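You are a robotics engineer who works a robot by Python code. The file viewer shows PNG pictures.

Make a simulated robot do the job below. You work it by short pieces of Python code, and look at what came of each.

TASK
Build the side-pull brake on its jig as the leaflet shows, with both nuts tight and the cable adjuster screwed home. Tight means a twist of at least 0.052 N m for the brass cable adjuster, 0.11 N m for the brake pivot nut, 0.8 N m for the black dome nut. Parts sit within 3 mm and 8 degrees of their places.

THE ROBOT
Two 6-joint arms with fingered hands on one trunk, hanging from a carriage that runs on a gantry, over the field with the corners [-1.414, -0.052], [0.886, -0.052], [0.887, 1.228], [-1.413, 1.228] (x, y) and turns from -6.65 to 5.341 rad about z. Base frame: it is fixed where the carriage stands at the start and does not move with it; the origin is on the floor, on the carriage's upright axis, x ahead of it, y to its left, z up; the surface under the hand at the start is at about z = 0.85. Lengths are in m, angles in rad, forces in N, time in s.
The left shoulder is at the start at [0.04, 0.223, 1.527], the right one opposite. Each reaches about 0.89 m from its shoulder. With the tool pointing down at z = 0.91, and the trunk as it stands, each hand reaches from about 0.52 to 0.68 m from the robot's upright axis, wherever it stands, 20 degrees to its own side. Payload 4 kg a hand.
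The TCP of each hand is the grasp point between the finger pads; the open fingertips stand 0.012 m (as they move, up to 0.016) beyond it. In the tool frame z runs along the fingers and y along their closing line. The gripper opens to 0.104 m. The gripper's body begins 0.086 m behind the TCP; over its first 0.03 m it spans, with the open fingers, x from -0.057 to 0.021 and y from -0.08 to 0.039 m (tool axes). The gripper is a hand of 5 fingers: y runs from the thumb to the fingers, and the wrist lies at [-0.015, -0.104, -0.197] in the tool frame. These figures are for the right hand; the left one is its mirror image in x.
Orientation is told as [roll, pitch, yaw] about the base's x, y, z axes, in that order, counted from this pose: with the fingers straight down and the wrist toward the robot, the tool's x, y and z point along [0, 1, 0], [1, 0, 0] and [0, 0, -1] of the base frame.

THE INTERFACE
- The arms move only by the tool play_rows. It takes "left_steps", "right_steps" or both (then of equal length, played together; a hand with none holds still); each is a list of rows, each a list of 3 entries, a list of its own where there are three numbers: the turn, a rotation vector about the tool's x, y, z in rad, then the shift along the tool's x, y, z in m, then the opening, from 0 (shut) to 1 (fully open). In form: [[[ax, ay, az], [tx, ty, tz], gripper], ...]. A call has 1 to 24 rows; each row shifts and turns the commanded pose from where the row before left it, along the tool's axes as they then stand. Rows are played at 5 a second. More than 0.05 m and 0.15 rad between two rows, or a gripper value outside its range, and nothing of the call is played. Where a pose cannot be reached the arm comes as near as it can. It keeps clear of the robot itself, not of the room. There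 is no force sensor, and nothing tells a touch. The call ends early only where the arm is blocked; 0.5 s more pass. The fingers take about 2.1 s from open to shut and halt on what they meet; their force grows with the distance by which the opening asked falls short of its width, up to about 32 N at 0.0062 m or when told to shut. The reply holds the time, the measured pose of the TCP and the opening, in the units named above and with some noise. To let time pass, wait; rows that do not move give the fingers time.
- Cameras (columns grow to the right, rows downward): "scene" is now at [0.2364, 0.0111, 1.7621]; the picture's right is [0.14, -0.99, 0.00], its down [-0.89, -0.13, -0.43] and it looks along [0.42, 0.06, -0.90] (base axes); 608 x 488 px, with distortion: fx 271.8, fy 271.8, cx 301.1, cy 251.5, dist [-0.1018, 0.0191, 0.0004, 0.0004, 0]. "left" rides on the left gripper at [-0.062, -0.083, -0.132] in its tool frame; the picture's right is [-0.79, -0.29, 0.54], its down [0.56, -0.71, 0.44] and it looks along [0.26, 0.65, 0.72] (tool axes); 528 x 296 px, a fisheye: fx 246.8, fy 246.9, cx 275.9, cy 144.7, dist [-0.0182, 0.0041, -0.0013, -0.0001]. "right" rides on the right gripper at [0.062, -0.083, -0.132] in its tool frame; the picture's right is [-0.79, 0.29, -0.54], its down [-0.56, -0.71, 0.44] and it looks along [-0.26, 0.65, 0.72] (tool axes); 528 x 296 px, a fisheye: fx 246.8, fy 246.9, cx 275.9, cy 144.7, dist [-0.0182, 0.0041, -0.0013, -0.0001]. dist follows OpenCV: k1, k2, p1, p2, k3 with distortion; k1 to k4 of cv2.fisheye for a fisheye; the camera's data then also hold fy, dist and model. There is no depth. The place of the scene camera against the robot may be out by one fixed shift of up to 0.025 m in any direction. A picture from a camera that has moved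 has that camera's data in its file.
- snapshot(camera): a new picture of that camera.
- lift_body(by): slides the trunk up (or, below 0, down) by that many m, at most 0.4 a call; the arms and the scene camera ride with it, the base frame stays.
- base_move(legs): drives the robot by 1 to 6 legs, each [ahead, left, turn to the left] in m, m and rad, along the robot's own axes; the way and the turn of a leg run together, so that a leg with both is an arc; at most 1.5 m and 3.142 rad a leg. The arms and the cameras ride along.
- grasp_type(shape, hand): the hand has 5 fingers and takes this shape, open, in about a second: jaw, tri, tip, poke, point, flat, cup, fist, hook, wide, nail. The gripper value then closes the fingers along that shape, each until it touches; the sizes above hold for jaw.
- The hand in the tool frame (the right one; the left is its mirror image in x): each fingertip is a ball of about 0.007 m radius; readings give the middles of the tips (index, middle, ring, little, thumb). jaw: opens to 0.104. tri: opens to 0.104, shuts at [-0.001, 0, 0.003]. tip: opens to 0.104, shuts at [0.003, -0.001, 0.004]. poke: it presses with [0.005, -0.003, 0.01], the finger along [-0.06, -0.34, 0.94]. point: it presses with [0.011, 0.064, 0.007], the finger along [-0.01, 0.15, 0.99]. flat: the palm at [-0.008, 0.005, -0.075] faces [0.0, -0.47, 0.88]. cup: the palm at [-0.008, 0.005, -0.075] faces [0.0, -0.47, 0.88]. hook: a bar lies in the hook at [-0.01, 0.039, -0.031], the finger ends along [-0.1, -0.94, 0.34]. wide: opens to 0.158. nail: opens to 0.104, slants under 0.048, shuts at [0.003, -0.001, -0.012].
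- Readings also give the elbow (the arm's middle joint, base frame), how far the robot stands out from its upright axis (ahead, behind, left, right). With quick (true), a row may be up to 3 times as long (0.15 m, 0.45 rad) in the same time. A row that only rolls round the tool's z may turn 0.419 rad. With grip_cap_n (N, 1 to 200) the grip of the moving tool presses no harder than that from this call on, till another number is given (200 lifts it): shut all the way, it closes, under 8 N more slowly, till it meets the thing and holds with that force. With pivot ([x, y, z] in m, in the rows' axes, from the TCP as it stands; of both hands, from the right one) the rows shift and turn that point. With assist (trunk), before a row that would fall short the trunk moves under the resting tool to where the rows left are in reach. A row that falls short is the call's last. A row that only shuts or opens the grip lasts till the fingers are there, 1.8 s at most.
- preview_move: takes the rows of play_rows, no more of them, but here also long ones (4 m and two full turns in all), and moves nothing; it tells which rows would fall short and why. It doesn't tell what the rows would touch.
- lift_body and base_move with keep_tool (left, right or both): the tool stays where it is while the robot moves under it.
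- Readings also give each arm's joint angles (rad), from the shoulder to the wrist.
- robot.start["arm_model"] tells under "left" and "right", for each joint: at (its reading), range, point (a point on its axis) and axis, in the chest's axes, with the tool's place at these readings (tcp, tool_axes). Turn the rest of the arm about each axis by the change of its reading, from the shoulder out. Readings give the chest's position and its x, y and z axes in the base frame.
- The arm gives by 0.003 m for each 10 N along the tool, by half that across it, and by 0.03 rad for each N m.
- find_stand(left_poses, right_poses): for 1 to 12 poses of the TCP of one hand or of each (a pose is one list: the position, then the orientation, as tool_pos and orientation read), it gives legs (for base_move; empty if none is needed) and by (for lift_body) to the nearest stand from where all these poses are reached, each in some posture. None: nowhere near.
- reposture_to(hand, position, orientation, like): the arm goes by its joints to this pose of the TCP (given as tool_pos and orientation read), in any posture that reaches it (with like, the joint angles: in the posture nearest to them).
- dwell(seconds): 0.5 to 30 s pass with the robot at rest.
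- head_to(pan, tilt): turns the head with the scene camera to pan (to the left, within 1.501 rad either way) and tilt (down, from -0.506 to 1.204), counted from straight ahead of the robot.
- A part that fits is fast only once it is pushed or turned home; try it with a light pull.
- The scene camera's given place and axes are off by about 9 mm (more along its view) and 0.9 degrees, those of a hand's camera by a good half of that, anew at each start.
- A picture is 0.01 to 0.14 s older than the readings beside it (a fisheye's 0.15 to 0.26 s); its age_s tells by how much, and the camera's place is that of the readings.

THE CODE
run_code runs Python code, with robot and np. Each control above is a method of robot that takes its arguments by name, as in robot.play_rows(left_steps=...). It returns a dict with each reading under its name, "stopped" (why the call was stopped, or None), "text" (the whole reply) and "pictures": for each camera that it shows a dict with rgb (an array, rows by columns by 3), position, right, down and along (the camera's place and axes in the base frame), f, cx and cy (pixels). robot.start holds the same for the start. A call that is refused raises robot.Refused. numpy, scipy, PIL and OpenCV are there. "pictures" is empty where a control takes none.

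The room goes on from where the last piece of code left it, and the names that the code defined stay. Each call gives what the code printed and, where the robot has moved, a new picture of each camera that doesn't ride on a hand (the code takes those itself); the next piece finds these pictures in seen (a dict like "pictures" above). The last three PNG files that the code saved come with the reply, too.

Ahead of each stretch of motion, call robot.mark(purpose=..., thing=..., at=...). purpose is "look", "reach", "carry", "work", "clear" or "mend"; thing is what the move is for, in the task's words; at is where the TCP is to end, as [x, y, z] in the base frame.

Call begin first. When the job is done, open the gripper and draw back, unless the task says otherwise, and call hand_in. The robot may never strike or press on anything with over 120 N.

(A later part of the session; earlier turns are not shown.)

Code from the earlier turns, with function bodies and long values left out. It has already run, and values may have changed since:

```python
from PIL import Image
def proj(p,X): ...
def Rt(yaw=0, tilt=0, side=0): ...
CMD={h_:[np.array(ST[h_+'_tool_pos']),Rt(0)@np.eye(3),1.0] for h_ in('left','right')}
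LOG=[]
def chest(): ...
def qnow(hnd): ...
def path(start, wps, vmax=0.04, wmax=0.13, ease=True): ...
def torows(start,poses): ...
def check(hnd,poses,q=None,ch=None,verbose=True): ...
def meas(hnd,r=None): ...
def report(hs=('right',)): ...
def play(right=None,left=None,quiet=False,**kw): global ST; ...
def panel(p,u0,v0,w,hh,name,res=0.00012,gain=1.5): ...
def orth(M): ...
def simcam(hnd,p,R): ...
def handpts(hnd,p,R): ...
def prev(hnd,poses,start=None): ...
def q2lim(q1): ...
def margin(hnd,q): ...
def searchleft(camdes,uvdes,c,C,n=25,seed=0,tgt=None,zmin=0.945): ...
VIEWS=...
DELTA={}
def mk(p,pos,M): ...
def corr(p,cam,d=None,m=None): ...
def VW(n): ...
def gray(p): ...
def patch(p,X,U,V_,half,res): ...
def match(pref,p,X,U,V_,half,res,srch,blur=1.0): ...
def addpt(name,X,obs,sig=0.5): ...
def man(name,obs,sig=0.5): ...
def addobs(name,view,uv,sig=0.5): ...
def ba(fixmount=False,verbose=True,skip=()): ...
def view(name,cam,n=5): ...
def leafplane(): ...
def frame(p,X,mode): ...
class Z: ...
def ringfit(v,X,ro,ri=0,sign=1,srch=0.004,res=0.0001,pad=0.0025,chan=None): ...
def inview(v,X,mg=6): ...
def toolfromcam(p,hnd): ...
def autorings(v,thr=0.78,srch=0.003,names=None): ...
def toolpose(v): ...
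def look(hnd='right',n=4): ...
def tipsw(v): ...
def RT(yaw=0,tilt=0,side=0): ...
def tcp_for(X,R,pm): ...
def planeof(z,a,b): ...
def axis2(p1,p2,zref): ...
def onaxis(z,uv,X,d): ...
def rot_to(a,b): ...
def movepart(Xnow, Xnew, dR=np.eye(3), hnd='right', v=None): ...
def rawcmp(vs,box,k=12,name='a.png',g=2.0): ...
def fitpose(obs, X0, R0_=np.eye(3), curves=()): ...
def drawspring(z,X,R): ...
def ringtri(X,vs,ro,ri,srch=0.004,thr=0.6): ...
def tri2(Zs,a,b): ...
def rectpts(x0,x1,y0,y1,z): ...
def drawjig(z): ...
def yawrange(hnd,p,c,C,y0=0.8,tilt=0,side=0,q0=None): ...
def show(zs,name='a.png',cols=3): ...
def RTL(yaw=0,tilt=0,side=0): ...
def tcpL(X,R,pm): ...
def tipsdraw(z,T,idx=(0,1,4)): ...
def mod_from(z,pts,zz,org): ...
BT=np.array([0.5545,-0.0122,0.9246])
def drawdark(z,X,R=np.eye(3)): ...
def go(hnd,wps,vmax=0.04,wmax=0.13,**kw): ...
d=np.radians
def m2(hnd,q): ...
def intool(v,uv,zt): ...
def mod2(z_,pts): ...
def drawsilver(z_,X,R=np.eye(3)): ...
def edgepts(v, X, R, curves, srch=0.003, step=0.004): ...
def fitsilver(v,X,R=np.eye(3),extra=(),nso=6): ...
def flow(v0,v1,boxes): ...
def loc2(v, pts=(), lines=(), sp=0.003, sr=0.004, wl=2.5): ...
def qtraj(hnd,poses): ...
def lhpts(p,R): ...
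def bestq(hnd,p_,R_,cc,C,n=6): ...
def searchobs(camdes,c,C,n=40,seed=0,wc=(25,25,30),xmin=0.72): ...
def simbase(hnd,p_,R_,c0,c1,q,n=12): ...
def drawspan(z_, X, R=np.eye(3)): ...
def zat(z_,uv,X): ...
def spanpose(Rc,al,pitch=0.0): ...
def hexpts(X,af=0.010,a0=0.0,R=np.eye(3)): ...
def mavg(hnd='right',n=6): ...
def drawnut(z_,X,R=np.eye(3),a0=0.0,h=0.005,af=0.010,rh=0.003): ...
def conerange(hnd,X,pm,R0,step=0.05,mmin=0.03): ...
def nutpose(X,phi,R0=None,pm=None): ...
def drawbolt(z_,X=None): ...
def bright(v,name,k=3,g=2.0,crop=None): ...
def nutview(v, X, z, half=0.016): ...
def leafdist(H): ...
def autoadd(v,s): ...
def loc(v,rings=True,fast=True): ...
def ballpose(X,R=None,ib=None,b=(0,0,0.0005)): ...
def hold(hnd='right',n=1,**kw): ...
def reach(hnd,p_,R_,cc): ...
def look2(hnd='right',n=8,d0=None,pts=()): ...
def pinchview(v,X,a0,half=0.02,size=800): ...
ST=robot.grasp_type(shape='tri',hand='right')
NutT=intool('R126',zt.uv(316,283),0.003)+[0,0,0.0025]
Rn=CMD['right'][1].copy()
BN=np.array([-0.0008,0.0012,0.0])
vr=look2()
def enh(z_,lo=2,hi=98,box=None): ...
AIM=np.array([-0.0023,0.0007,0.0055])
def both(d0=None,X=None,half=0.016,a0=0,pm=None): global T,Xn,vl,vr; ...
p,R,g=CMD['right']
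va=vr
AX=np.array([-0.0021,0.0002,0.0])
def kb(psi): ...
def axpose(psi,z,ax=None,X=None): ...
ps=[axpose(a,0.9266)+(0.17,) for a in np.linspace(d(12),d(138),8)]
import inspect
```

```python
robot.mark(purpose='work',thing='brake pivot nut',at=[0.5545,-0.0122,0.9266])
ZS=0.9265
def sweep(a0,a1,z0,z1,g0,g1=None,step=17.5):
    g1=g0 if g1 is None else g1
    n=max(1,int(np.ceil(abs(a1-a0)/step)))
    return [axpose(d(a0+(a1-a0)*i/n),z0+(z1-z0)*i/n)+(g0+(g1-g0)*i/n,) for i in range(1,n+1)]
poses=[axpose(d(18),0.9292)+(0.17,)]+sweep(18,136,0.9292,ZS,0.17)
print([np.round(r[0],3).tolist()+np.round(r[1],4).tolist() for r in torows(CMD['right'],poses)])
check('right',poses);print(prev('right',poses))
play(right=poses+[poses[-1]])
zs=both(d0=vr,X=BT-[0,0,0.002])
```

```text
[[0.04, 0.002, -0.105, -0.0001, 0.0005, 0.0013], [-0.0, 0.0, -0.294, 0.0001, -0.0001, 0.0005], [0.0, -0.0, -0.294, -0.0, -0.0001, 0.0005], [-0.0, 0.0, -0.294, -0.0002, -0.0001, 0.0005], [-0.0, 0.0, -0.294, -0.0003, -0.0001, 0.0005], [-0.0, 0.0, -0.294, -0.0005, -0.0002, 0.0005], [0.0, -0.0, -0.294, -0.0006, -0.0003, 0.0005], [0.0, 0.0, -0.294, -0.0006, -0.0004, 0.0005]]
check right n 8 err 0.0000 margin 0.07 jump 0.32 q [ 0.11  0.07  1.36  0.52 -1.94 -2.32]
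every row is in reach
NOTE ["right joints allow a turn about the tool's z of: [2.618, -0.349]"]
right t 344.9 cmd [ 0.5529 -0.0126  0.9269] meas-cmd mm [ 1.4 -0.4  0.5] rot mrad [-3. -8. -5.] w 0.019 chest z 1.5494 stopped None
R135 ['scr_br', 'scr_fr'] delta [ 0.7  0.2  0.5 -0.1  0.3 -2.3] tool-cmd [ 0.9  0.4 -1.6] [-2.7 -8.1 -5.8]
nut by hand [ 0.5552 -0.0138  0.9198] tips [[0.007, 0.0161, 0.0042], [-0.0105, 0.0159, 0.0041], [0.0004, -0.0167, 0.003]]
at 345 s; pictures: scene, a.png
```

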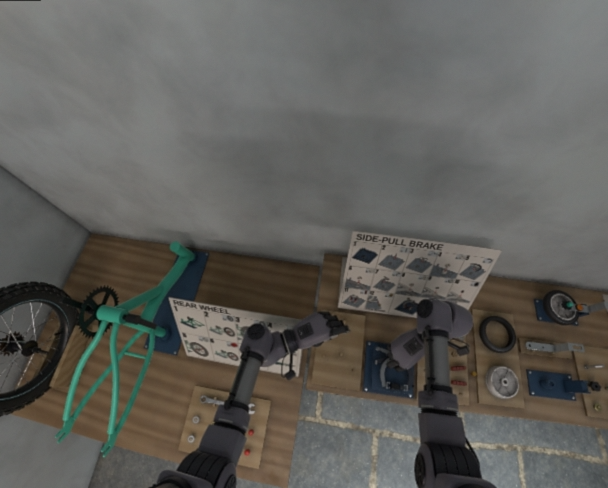

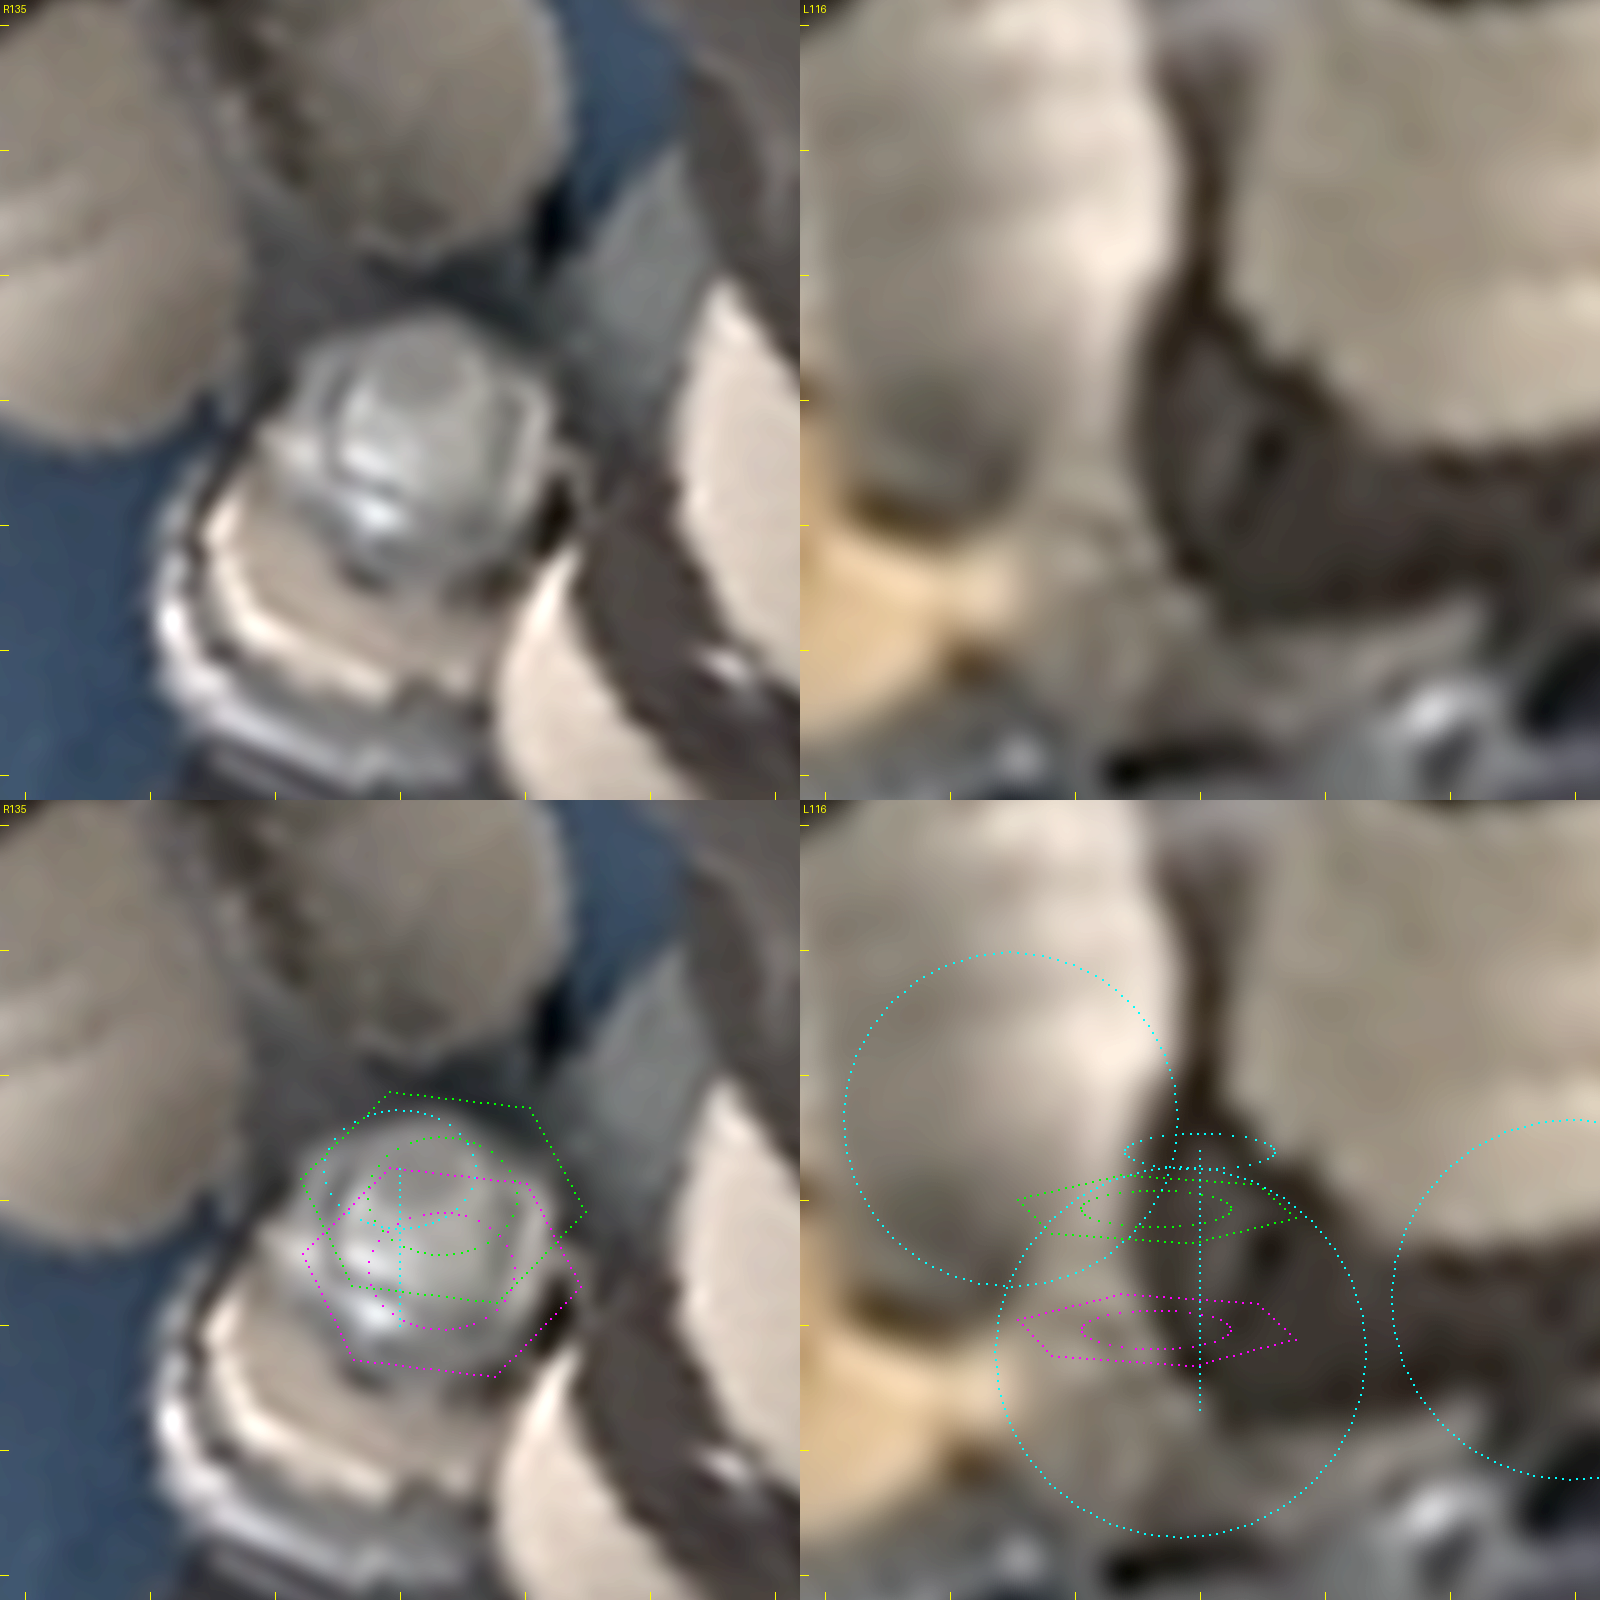

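```python
p,R,g=CMD['right']
play(right=[(p,R,0.05)],grip_cap_n=5)
v1=look2(d0=vr)
poses=sweep(136,-8,ZS,ZS,0.05)
check('right',poses);print(prev('right',poses))
play(right=poses+[poses[-1]])
zs=both(d0=vr,X=BT-[0,0,0.002])
show([Z(v1,BT-[0,0,0.002],0.016,'side',800)]+zs[:2]+[zs[3]],cols=2)
```

```text
NOTE ["right joints allow a turn about the tool's z of: [2.618, -0.349]"]
right t 346.6 cmd [ 0.5529 -0.0126  0.9269] meas-cmd mm [ 1.4 -1.3  3.2] rot mrad [-4. -4. -7.] w 0.0041 chest z 1.5495 stopped None
R136 ['scr_br', 'scr_fr'] delta [ 1.2  0.6  0.6 -0.9  1.4 -2.6] tool-cmd [-0.6  0.3  0.4] [-1.  -2.5 -6.6]
check right n 9 err 0.0000 margin 0.07 jump 0.40 q [-0.43 -0.12  1.74 -0.23 -0.67  0.18]
every row is in reach
NOTE ["right joints allow a turn about the tool's z of: [0.175, -2.793]"]
right t 349.7 cmd [ 0.5533 -0.011   0.9278] meas-cmd mm [ 4.  -0.2  2.9] rot mrad [-3. -4. -1.] w 0.0061 chest z 1.5494 stopped None
R137 ['scr_bl', 'scr_fl'] delta [-0.2  0.8 -0.  -1.4 -1.2 -1.9] tool-cmd [ 3.2 -1.8  1.2] [-3.4 -3.8 -1.5]
nut by hand [ 0.5545 -0.0122  0.9236] tips [[0.0057, 0.01, 0.0028], [-0.0103, 0.0083, 0.0032], [0.0005, -0.0089, 0.0019]]
at 350 s; pictures: scene, a.png
```

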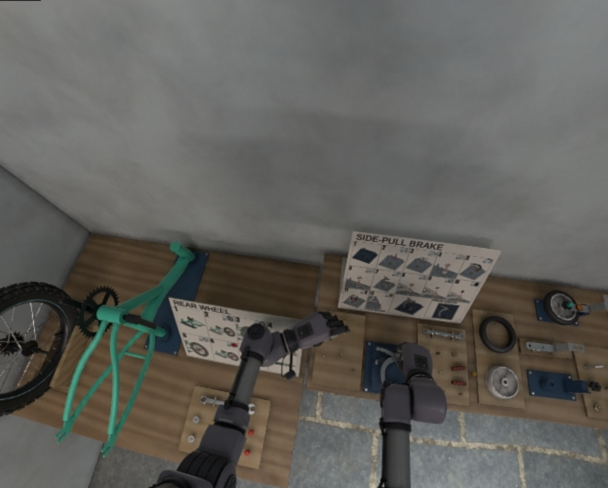

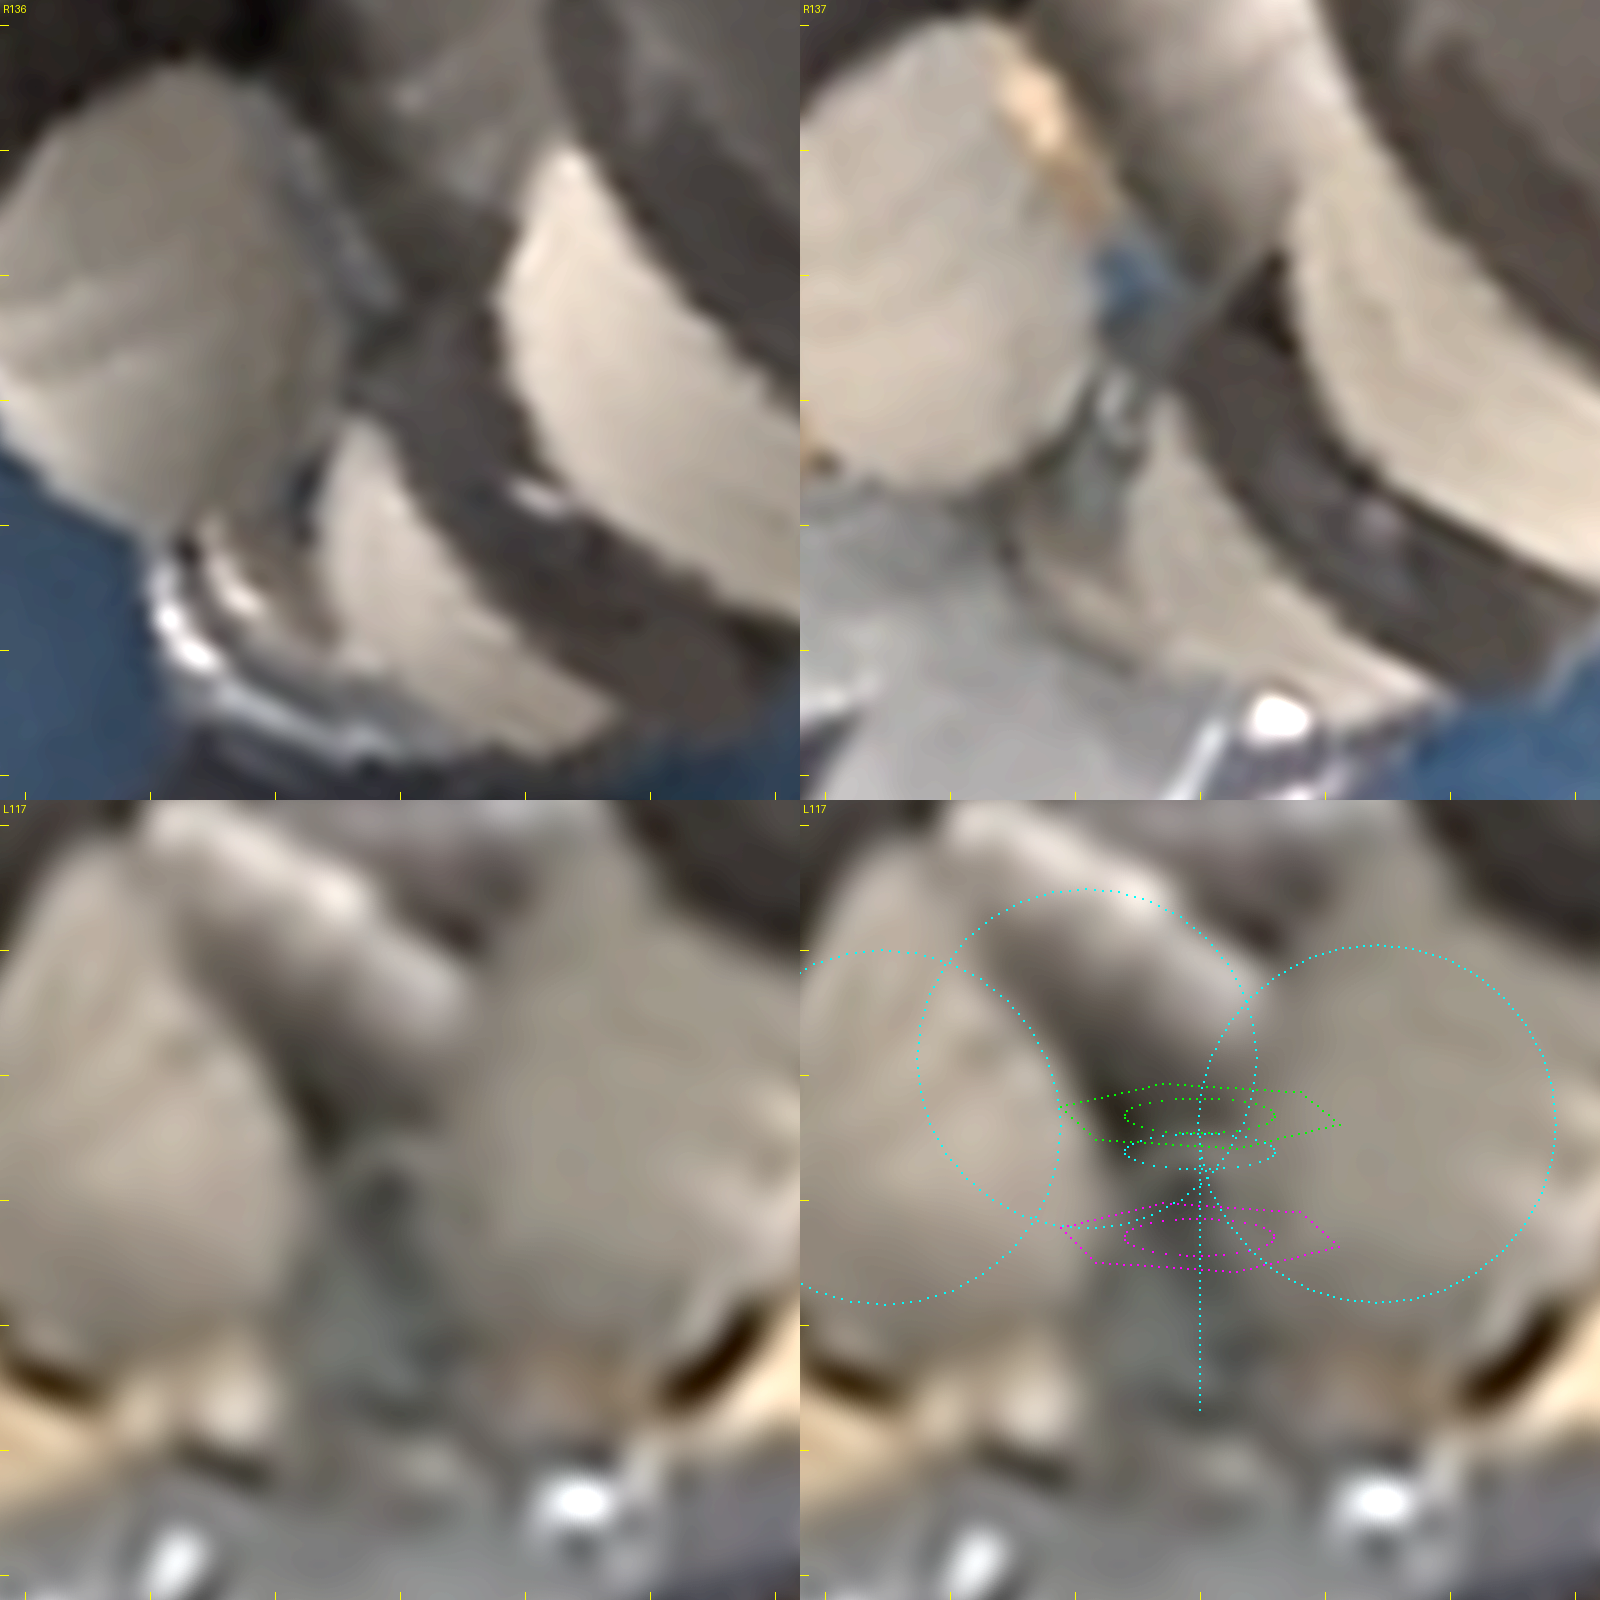

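```python
p,R,g=CMD['right']
play(right=[(p,R,0.17)]+sweep(-8,12,ZS,ZS+0.001,0.17))
hold(n=1)
zs=both(d0=vr,X=BT+[0,0,0.003])
X=BT+[0,0,0.003]
show([Z('R134',X,0.016,'side',800),Z('L115',X,0.016,'side',800)]+zs[:2],cols=2)
```

```text
NOTE ["right joints allow a turn about the tool's z of: [0.524, -2.443]"]
right t 351.9 cmd [ 0.5537 -0.0107  0.9287] meas-cmd mm [ 2.7 -0.6  0.5] rot mrad [-10.  -1.   0.] w 0.0155 chest z 1.5494 stopped None
NOTE ["right joints allow a turn about the tool's z of: [0.524, -2.443]"]
R138 ['scr_bl', 'scr_fl'] delta [ 0.3  0.5  0.  -0.7 -0.4 -2. ] tool-cmd [ 3.2 -0.4 -1.2] [-6.5 -2.2 -0.5]
nut by hand [ 0.5547 -0.0113  0.922 ] tips [[0.0068, 0.016, 0.0039], [-0.0099, 0.0158, 0.0043], [-0.0004, -0.0169, 0.0028]]
at 352 s; pictures: scene, a.png
```

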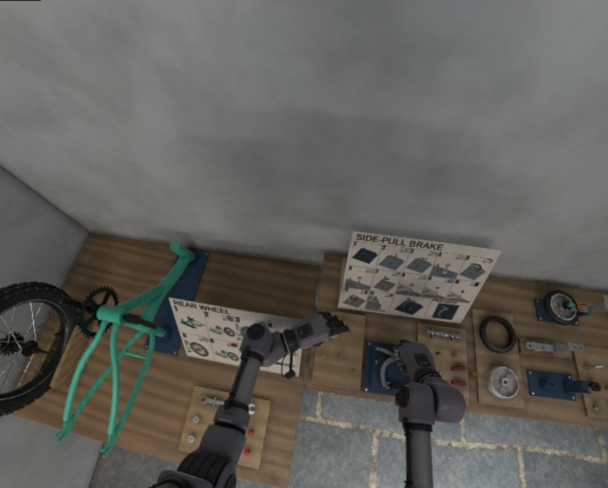

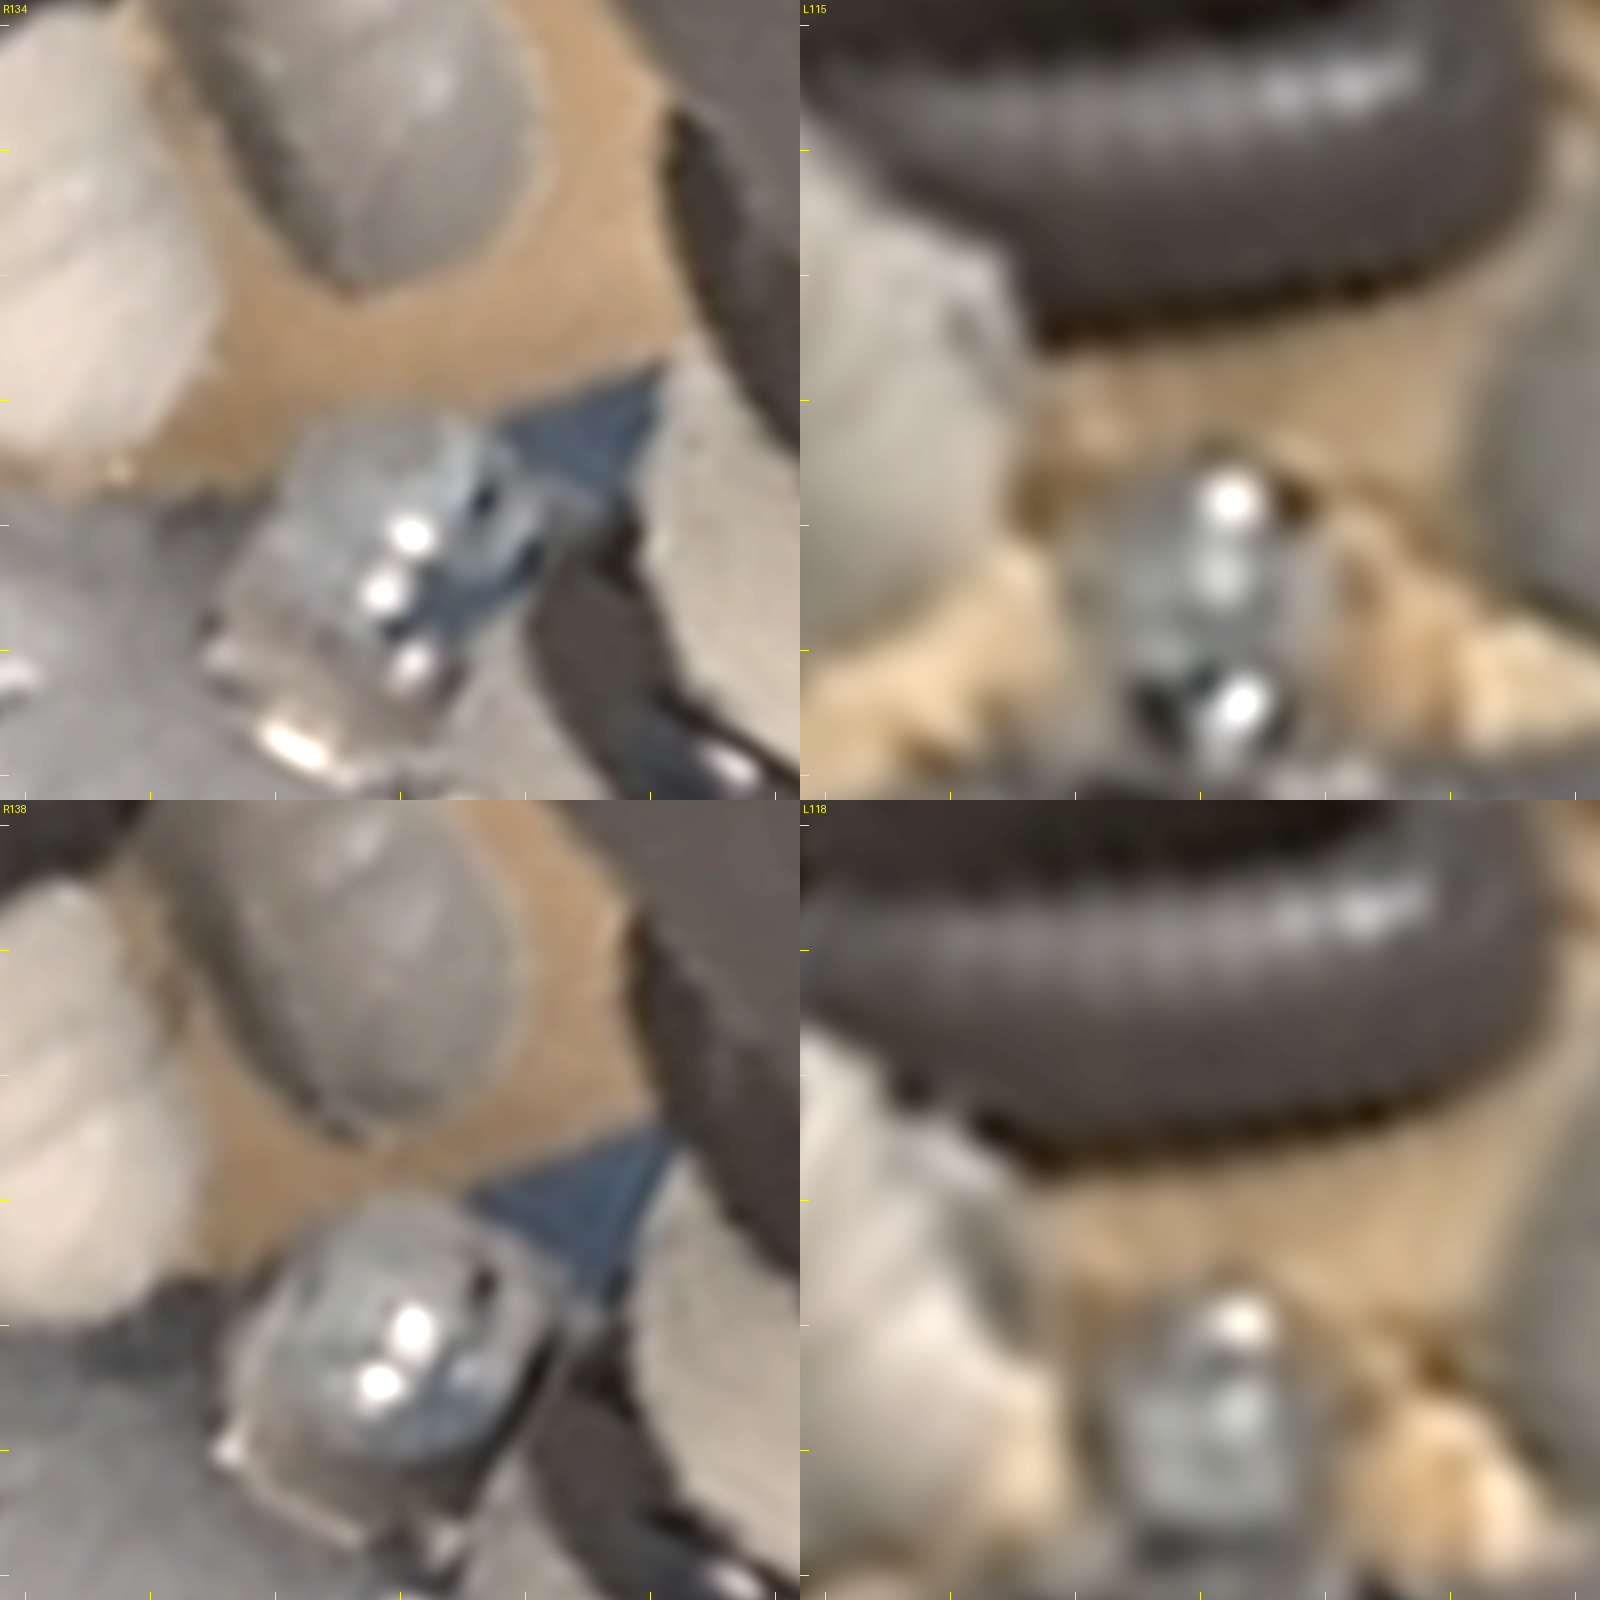

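```python
import cv2
def crop(v,X,hp=22,size=880):
    cam,p=VIEWS[v];uv=proj(corr(p,cam,DELTA[v]),np.array([X]))[0];return uv
print(crop('L115',BT),crop('L118',BT),VIEWS['L115'][1].keys())
```

```text
415.76721138697724 415.09575313953627 dict_keys(['position', 'right', 'down', 'along', 'f', 'cx', 'cy', 'fy', 'dist', 'model', 'age_s', 'rgb', 'g', 'tips', 'cmd', 'meas'])
at 352 s; pictures: none, as the robot has not moved
```

```python
import types
us=[]
for k,f in list(globals().items()):
    if isinstance(f,types.FunctionType) and 'crop' in f.__code__.co_names:us.append(k)
print(us)
def uvof(v,X):
    cam,p=VIEWS[v];return np.array(proj(corr(p,cam,DELTA[v]),np.array(X))).ravel()
print(uvof('L115',BT),uvof('L118',BT))
def rawz(vs,X,hp=18,k=22,name='a.png',ref=None):
    u=uvof(ref or vs[0],X);box=(int(u[0])-hp,int(u[1])-hp,int(u[0])+hp,int(u[1])+hp);w=2*hp*k
    im=Image.new('RGB',(w*len(vs),w))
    for i,v in enumerate(vs):
        a=np.array(VIEWS[v][1]['rgb']).astype(float)[box[1]:box[3],box[0]:box[2]];l,h_=np.percentile(a,1),np.percentile(a,99)
        a=np.clip((a-l)/(h_-l)*255,0,255).astype(np.uint8);im.paste(Image.fromarray(a).resize((w,w),Image.BICUBIC),(i*w,0))
    im.save(name)
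rawz(['L115','L118'],BT-[0,0,0.008])
```

```text
['save', 'rawcmp']
[415.7672 147.7277] [415.0958 147.1025]
at 352 s; pictures: a.png
```

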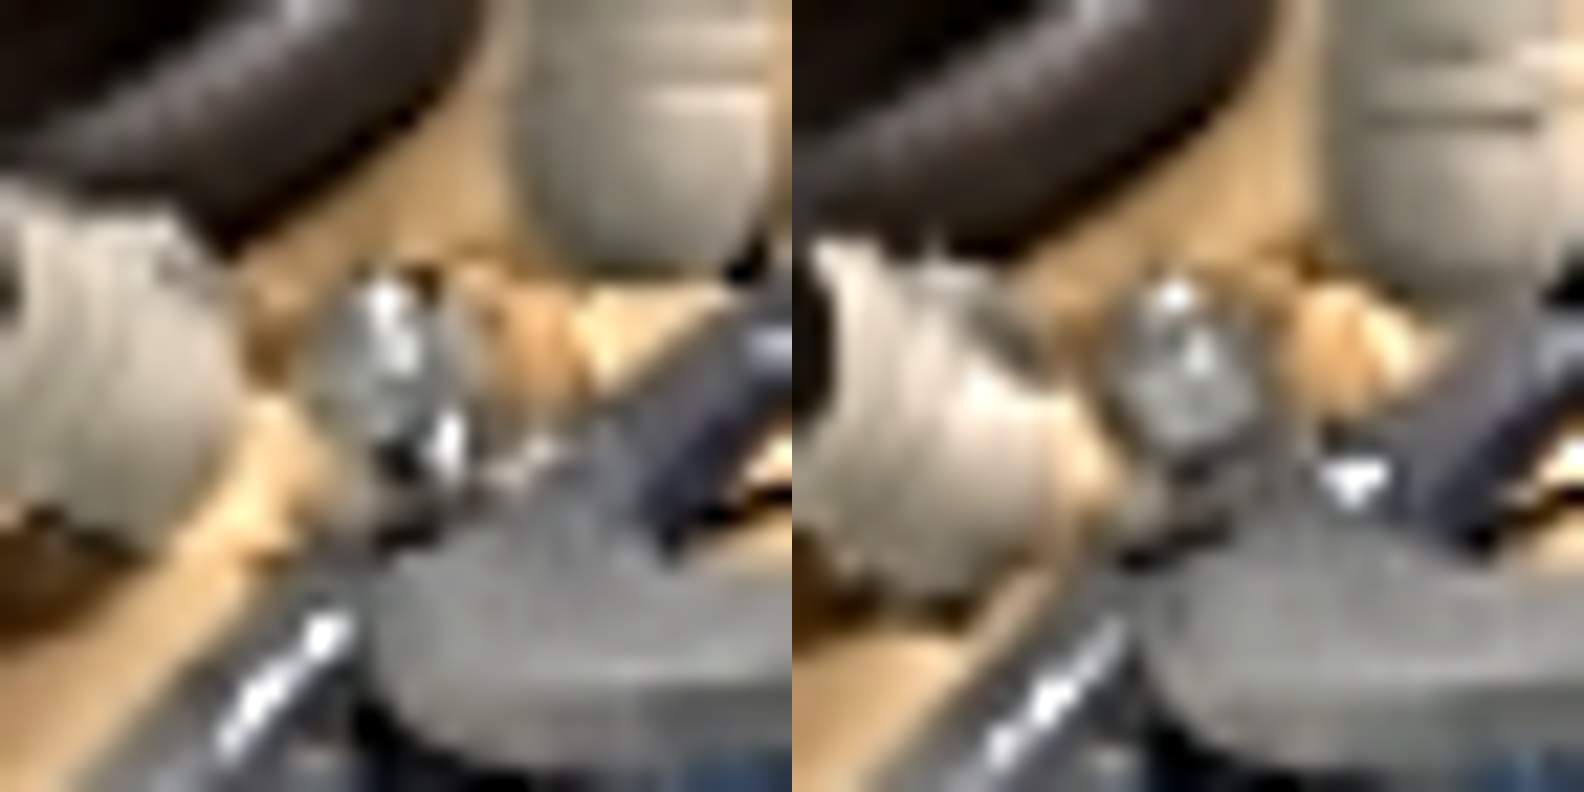

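```python
u=uvof('L115',BT)
box=(330,60,528,260)
im=Image.new('RGB',(1600,1600))
for i,v in enumerate(['L115','L118']):
    a=np.clip(VIEWS[v][1]['rgb'].astype(float)*1.7,0,255).astype(np.uint8);im.paste(Image.fromarray(a).crop(box).resize((800,800),Image.BICUBIC),(i*800,0))
for i,v in enumerate(['R134','R138']):
    z_=Z(v,np.array([0.562,0.015,0.9085]),0.075,'top',800);im.paste(bright(z_).im,(i*800,800))
im.save('a.png')
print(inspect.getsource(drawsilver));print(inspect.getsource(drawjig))
```

```text
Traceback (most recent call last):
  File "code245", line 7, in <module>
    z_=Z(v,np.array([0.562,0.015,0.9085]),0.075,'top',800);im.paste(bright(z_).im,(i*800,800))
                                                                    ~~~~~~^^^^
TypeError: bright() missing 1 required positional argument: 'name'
at 352 s; pictures: none, as the robot has not moved
```

```python
for i,v in enumerate(['R134','R138']):
    z_=Z(v,np.array([0.562,0.015,0.9085]),0.075,'top',800);im.paste(z_.im,(i*800,800))
im.save('a.png')
```

```text
at 352 s; pictures: a.png
```

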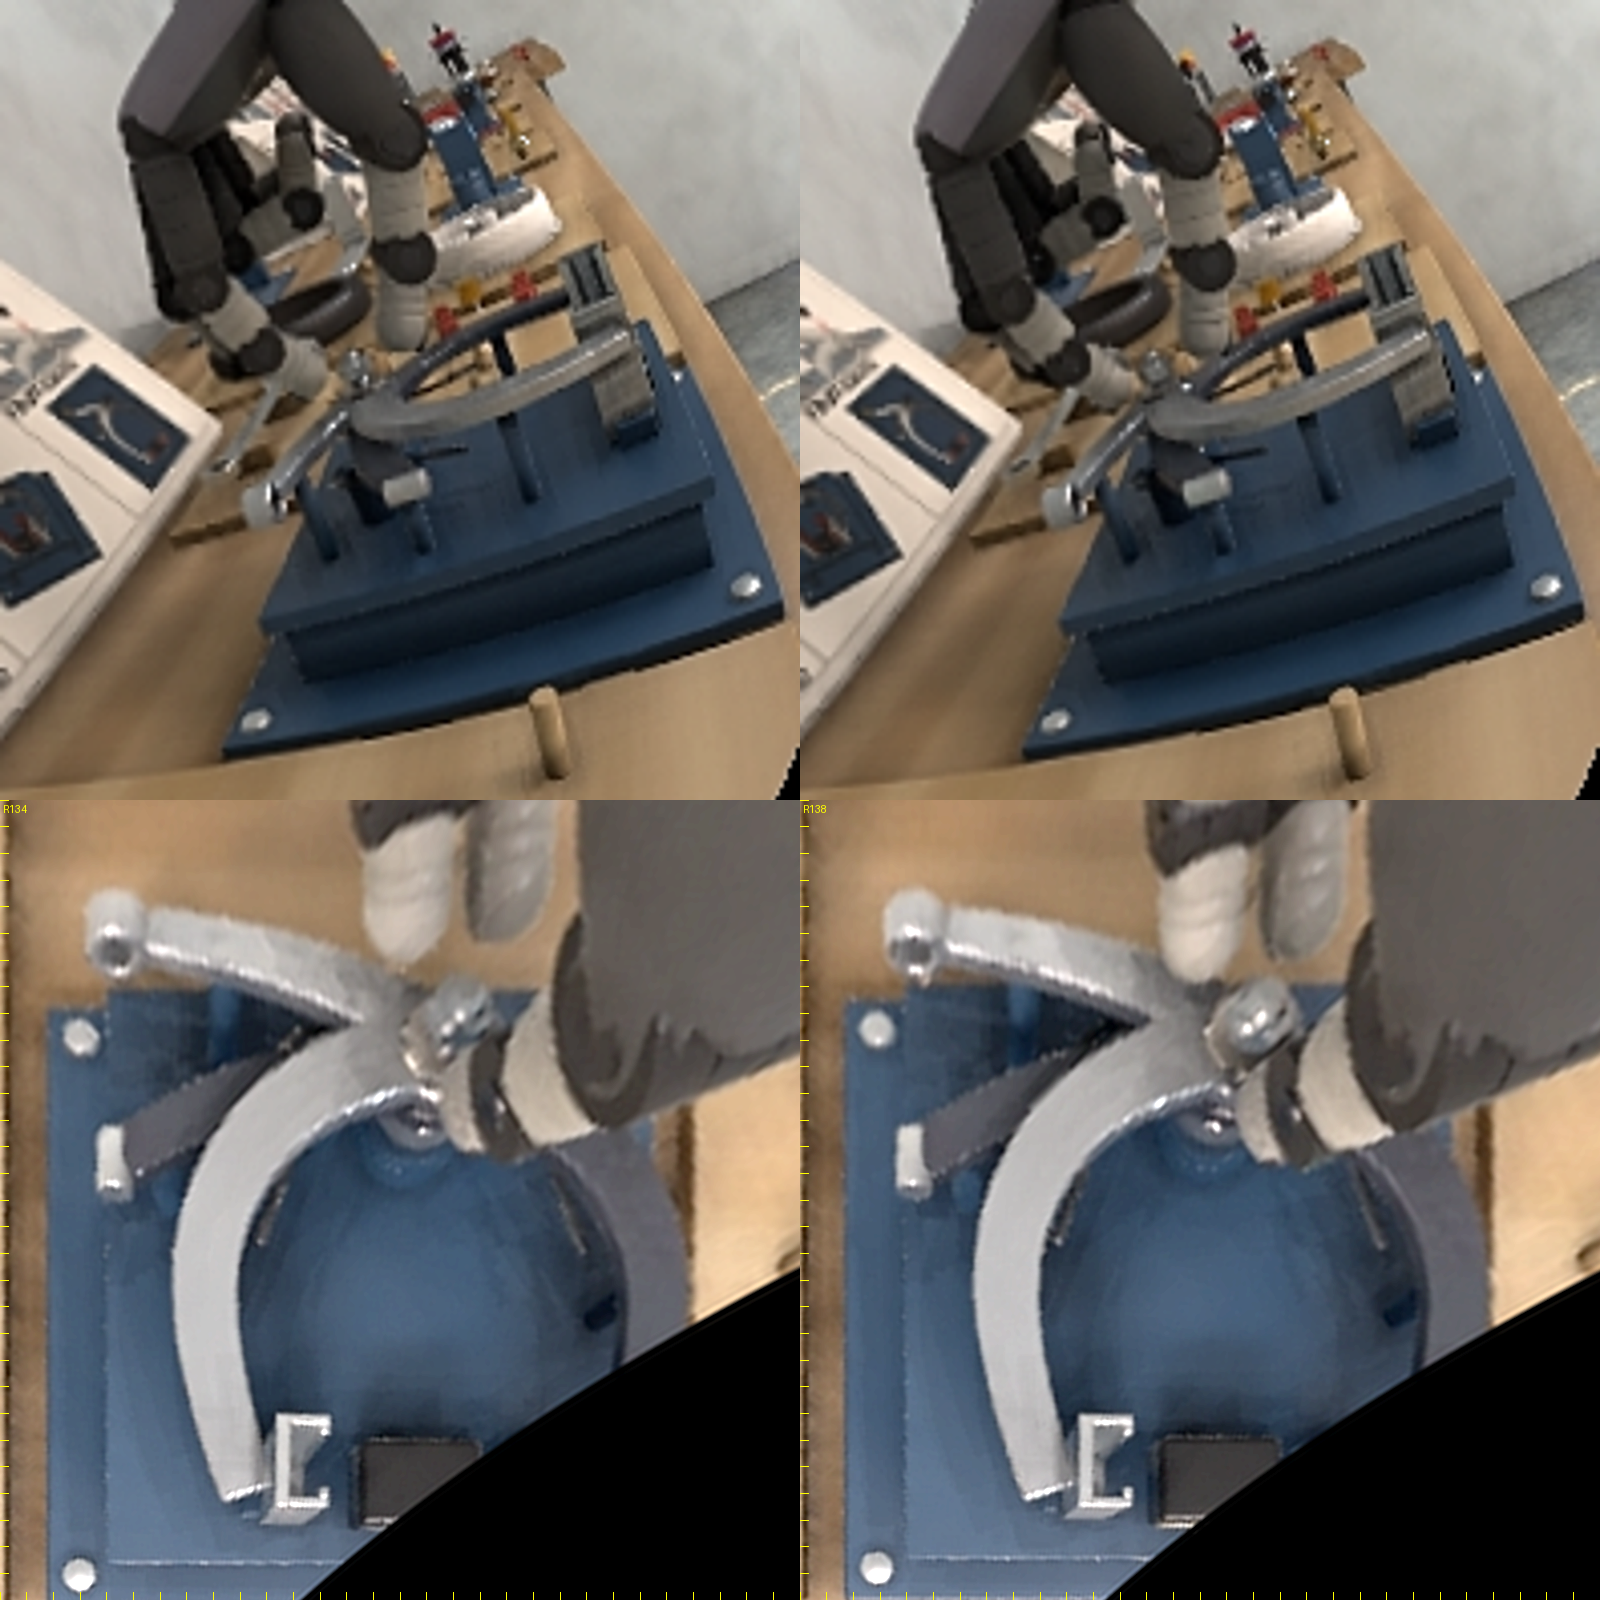

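```python
for k,p,R,s in LOG:
    if k=='right' and s.get('right_shape')=='nail':
        t=np.array(s['right_fingertips']);print(s['time_s'],np.round(p,4),'w',s['right_width'],t[0].round(4).tolist(),t[4].round(4).tolist())
print(Rn,NutT,BN)
```

```text
42.7 [0.505 0.005 0.935] w 0.0279 [0.0078, 0.0188, -0.0117] [0.0016, -0.0231, -0.0129]
45.0 [0.4282 0.0084 0.868 ] w 0.0271 [0.0078, 0.0188, -0.0117] [0.0016, -0.0209, -0.0127]
46.2 [0.4274 0.0084 0.8525] w 0.027 [0.0076, 0.0181, -0.0127] [0.0016, -0.0209, -0.0127]
47.7 [0.4269 0.0087 0.8555] w 0.015 [0.0068, 0.011, -0.0134] [0.0008, -0.0167, -0.013]
50.0 [0.4259 0.0169 0.856 ] w 0.0296 [0.0073, 0.0218, -0.012] [0.0002, -0.0196, -0.0121]
52.4 [0.4305 0.0157 0.872 ] w 0.0253 [0.0089, 0.0186, -0.0122] [0.0001, -0.0209, -0.0132]
53.7 [0.4297 0.0162 0.8524] w 0.0259 [0.0089, 0.0186, -0.0122] [0.0001, -0.0209, -0.0132]
54.5 [0.4297 0.0156 0.8527] w 0.0187 [0.0074, 0.0147, -0.0124] [0.001, -0.0165, -0.0128]
55.6 [0.4297 0.0156 0.8747] w 0.0126 [0.0068, 0.0116, -0.0122] [-0.0002, -0.0165, -0.0125]
58.3 [ 0.5527 -0.0166  0.9324] w 0.0111 [0.0073, 0.0103, -0.0117] [0.0015, -0.0144, -0.012]
60.0 [ 0.5518 -0.0161  0.9196] w 0.0103 [0.0077, 0.011, -0.0114] [0.0002, -0.0151, -0.0117]
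61.4 [ 0.5518 -0.0161  0.8931] w 0.0104 [0.007, 0.0111, -0.0121] [0.0002, -0.0151, -0.0117]
63.4 [ 0.5518 -0.0161  0.8931] w 0.0254 [0.0084, 0.0195, -0.0124] [0.0009, -0.0208, -0.0123]
64.6 [ 0.5518 -0.0161  0.9361] w 0.0255 [0.0084, 0.0195, -0.0124] [0.0009, -0.0208, -0.0123]
66.5 [0.382  0.0255 0.8705] w 0.0255 [0.0084, 0.0195, -0.0124] [0.0009, -0.0208, -0.0123]
67.7 [0.3842 0.0244 0.8528] w 0.0235 [0.0081, 0.0183, -0.0123] [-0.0001, -0.0188, -0.013]
69.2 [0.3842 0.025  0.8513] w 0.0113 [0.0065, 0.0103, -0.0122] [0.0012, -0.0155, -0.0141]
70.2 [0.3842 0.025  0.8753] w 0.0087 [0.0065, 0.0103, -0.0122] [-0.0002, -0.0157, -0.013]
72.5 [ 0.5532 -0.0167  0.9294] w 0.0087 [0.0065, 0.0103, -0.0122] [-0.0002, -0.0157, -0.013]
74.0 [ 0.5531 -0.018   0.9164] w 0.0087 [0.0065, 0.0103, -0.0122] [-0.0002, -0.0157, -0.013]
75.1 [ 0.5531 -0.018   0.9009] w 0.0087 [0.0065, 0.0103, -0.0122] [-0.0002, -0.0157, -0.013]
77.3 [ 0.5531 -0.018   0.9409] w 0.0229 [0.0084, 0.0176, -0.0114] [0.0, -0.02, -0.0131]
84.9 [ 0.3825 -0.0874  0.9568] w 0.0096 [0.0078, 0.0116, -0.0123] [0.0006, -0.0125, -0.0124]
182.8 [ 0.285 -0.115  0.955] w 0.0095 [0.0078, 0.0116, -0.0123] [0.0006, -0.0125, -0.0124]
227.1 [ 0.588 -0.092  0.915] w 0.045 [0.0094, 0.0289, -0.0097] [0.0009, -0.0291, -0.0123]
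227.9 [ 0.588 -0.092  0.915] w 0.026 [0.0065, 0.0158, -0.0126] [0.0004, -0.0211, -0.0136]
229.7 [ 0.5935 -0.0617  0.8589] w 0.0255 [0.0073, 0.0196, -0.0116] [0.001, -0.0208, -0.0122]
230.6 [ 0.5935 -0.06    0.8484] w 0.0257 [0.008, 0.0175, -0.0125] [0.0008, -0.0202, -0.0132]
231.1 [ 0.5927 -0.059   0.8464] w 0.026 [0.0083, 0.0187, -0.0133] [0.0014, -0.0199, -0.0133]
231.8 [ 0.5927 -0.059   0.8464] w 0.0178 [0.0067, 0.0129, -0.0121] [0.0009, -0.0162, -0.0127]
232.7 [ 0.5927 -0.059   0.8464] w 0.0066 [0.006, 0.006, -0.0132] [0.0012, -0.0137, -0.0144]
234.8 [ 0.5927 -0.071   0.8964] w 0.0046 [0.0062, 0.005, -0.0117] [0.0011, -0.0138, -0.013]
237.3 [ 0.5609 -0.0126  0.9252] w 0.0029 [0.0062, 0.005, -0.0117] [0.0011, -0.0138, -0.013]
238.1 [ 0.5608 -0.0154  0.9217] w 0.0016 [0.0061, 0.0032, -0.012] [0.0012, -0.0106, -0.0147]
242.7 [ 0.505 -0.105  0.905] w 0.0219 [0.0078, 0.0178, -0.012] [0.0003, -0.0198, -0.0139]
245.6 [ 0.5386 -0.1235  0.8495] w 0.0219 [0.0078, 0.0178, -0.012] [0.0003, -0.0198, -0.0139]
246.7 [ 0.5386 -0.1259  0.8433] w 0.0236 [0.0078, 0.0178, -0.012] [0.0009, -0.0186, -0.0141]
248.4 [ 0.5386 -0.1259  0.8433] w 0.0047 [0.006, 0.0048, -0.0116] [0.001, -0.0134, -0.0128]
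250.3 [ 0.5386 -0.1139  0.8633] w 0.0037 [0.006, 0.0048, -0.0116] [0.0001, -0.0142, -0.0124]
254.7 [ 0.5614 -0.0139  0.9275] w 0.0001 [0.0056, 0.0012, -0.0137] [-0.0005, -0.0096, -0.0143]
258.6 [0.48 0.   0.95] w 0.0205 [0.0074, 0.016, -0.0123] [0.0003, -0.0178, -0.0123]
264.2 [0.4329 0.0206 0.883 ] w 0.0997 [0.0113, 0.0572, 0.0031] [0.0014, -0.0595, 0.002]
265.2 [0.4324 0.0171 0.872 ] w 0.0997 [0.0113, 0.0586, 0.0037] [0.0014, -0.0595, 0.002]
266.9 [0.4354 0.0256 0.872 ] w 0.0983 [0.011, 0.0537, 0.0038] [0.0014, -0.0595, 0.002]
273.5 [0.4344 0.0226 0.885 ] w 0.0974 [0.0109, 0.0561, 0.0035] [0.0014, -0.0595, 0.002]
278.7 [0.4371 0.0196 0.8718] w 0.0974 [0.0112, 0.055, 0.0045] [0.0014, -0.0595, 0.002]
280.8 [0.4291 0.0396 0.8718] w 0.1021 [0.0095, 0.0525, 0.0053] [0.0014, -0.0595, 0.002]
282.0 [0.4251 0.0336 0.9118] w 0.1021 [0.0095, 0.0525, 0.0053] [0.0014, -0.0595, 0.002]
298.7 [ 0.4451 -0.0334  0.8838] w 0.0207 [0.007, 0.0165, -0.0117] [0.0003, -0.0186, -0.0129]
300.5 [ 0.4458 -0.0355  0.8528] w 0.0208 [0.007, 0.0165, -0.0117] [0.0001, -0.018, -0.0128]
301.0 [ 0.4458 -0.0355  0.8513] w 0.0208 [0.007, 0.0165, -0.0117] [-0.0001, -0.018, -0.0138]
302.9 [ 0.4458 -0.0355  0.8513] w 0.0061 [0.006, 0.0072, -0.0116] [-0.0001, -0.0145, -0.0138]
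304.6 [ 0.4428 -0.0195  0.8518] w 0.0051 [0.0067, 0.0054, -0.0108] [-0.0001, -0.0145, -0.0138]
305.9 [ 0.4428 -0.0195  0.8598] w 0.0032 [0.0067, 0.0054, -0.0108] [0.0004, -0.0134, -0.0123]
308.4 [0.4483 0.012  0.8703] w 0.0031 [0.0065, 0.0061, -0.011] [-0.0009, -0.0115, -0.0134]
309.5 [0.448  0.0117 0.8653] w 0.0034 [0.0065, 0.0061, -0.011] [-0.0009, -0.0115, -0.0134]
311.1 [0.448  0.0117 0.8641] w 0.0184 [0.0068, 0.0144, -0.0119] [0.001, -0.017, -0.0135]
312.2 [0.448  0.0117 0.8773] w 0.0184 [0.0068, 0.0144, -0.0119] [0.0007, -0.0163, -0.0131]
314.5 [0.435 0.005 0.93 ] w 0.0302 [0.008, 0.0225, -0.012] [-0.0003, -0.022, -0.0135]
[[ 0.9604  0.2784  0.0092]
 [ 0.2785 -0.9595 -0.0415]
 [-0.0028  0.0425 -0.9991]] [-0.0021 -0.0002  0.0055] [-0.0008  0.0012  0.    ]
at 352 s; pictures: none, as the robot has not moved
```

```python
AXN=np.array([0.003,-0.004,0.0])
def nsweep(a0,a1,z0,z1,g0,g1=None,step=19):
    g1=g0 if g1 is None else g1
    n=max(1,int(np.ceil(abs(a1-a0)/step)))
    return [axpose(d(a0+(a1-a0)*i/n),z0+(z1-z0)*i/n-0.003,AXN)+(g0+(g1-g0)*i/n,) for i in range(1,n+1)]
for zz in (0.9175,0.9145):
    for a1 in (130,136,142):
        check('right',nsweep(12,a1,zz,zz,0.2,step=5))
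    for a1 in (-6,-10,-14):
        check('right',nsweep(12,a1,zz,zz,0.2,step=5))
print(prev('right',nsweep(12,142,0.93,0.9145,0.2,step=8)))
```

```text
check right n 24 err 0.0000 margin 0.14 jump 0.11 q [ 0.1   0.07  1.34  0.56 -1.86 -2.24]
check right n 25 err 0.0000 margin 0.11 jump 0.11 q [ 0.12  0.05  1.31  0.5  -1.9  -2.34]
check right n 26 err 0.0000 margin 0.08 jump 0.11 q [ 0.14  0.02  1.28  0.42 -1.93 -2.44]
check right n 4 err 0.0000 margin 0.10 jump 0.12 q [-0.41 -0.09  1.7  -0.18 -0.64  0.15]
check right n 5 err 0.0000 margin 0.08 jump 0.13 q [-0.41 -0.11  1.68 -0.27 -0.63  0.26]
check right n 6 err 0.0000 margin 0.07 jump 0.13 q [-0.41 -0.12  1.66 -0.36 -0.63  0.38]
check right n 24 err 0.0000 margin 0.15 jump 0.11 q [ 0.11  0.07  1.33  0.56 -1.85 -2.25]
check right n 25 err 0.0000 margin 0.12 jump 0.11 q [ 0.13  0.05  1.29  0.49 -1.89 -2.35]
check right n 26 err 0.0000 margin 0.09 jump 0.11 q [ 0.15  0.02  1.26  0.42 -1.92 -2.45]
check right n 4 err 0.0000 margin 0.10 jump 0.13 q [-0.41 -0.09  1.68 -0.18 -0.63  0.15]
check right n 5 err 0.0000 margin 0.08 jump 0.13 q [-0.41 -0.11  1.67 -0.27 -0.62  0.27]
check right n 6 err 0.0000 margin 0.07 jump 0.13 q [-0.41 -0.12  1.65 -0.36 -0.62  0.39]
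every row is in reach
at 352 s; pictures: scene
```

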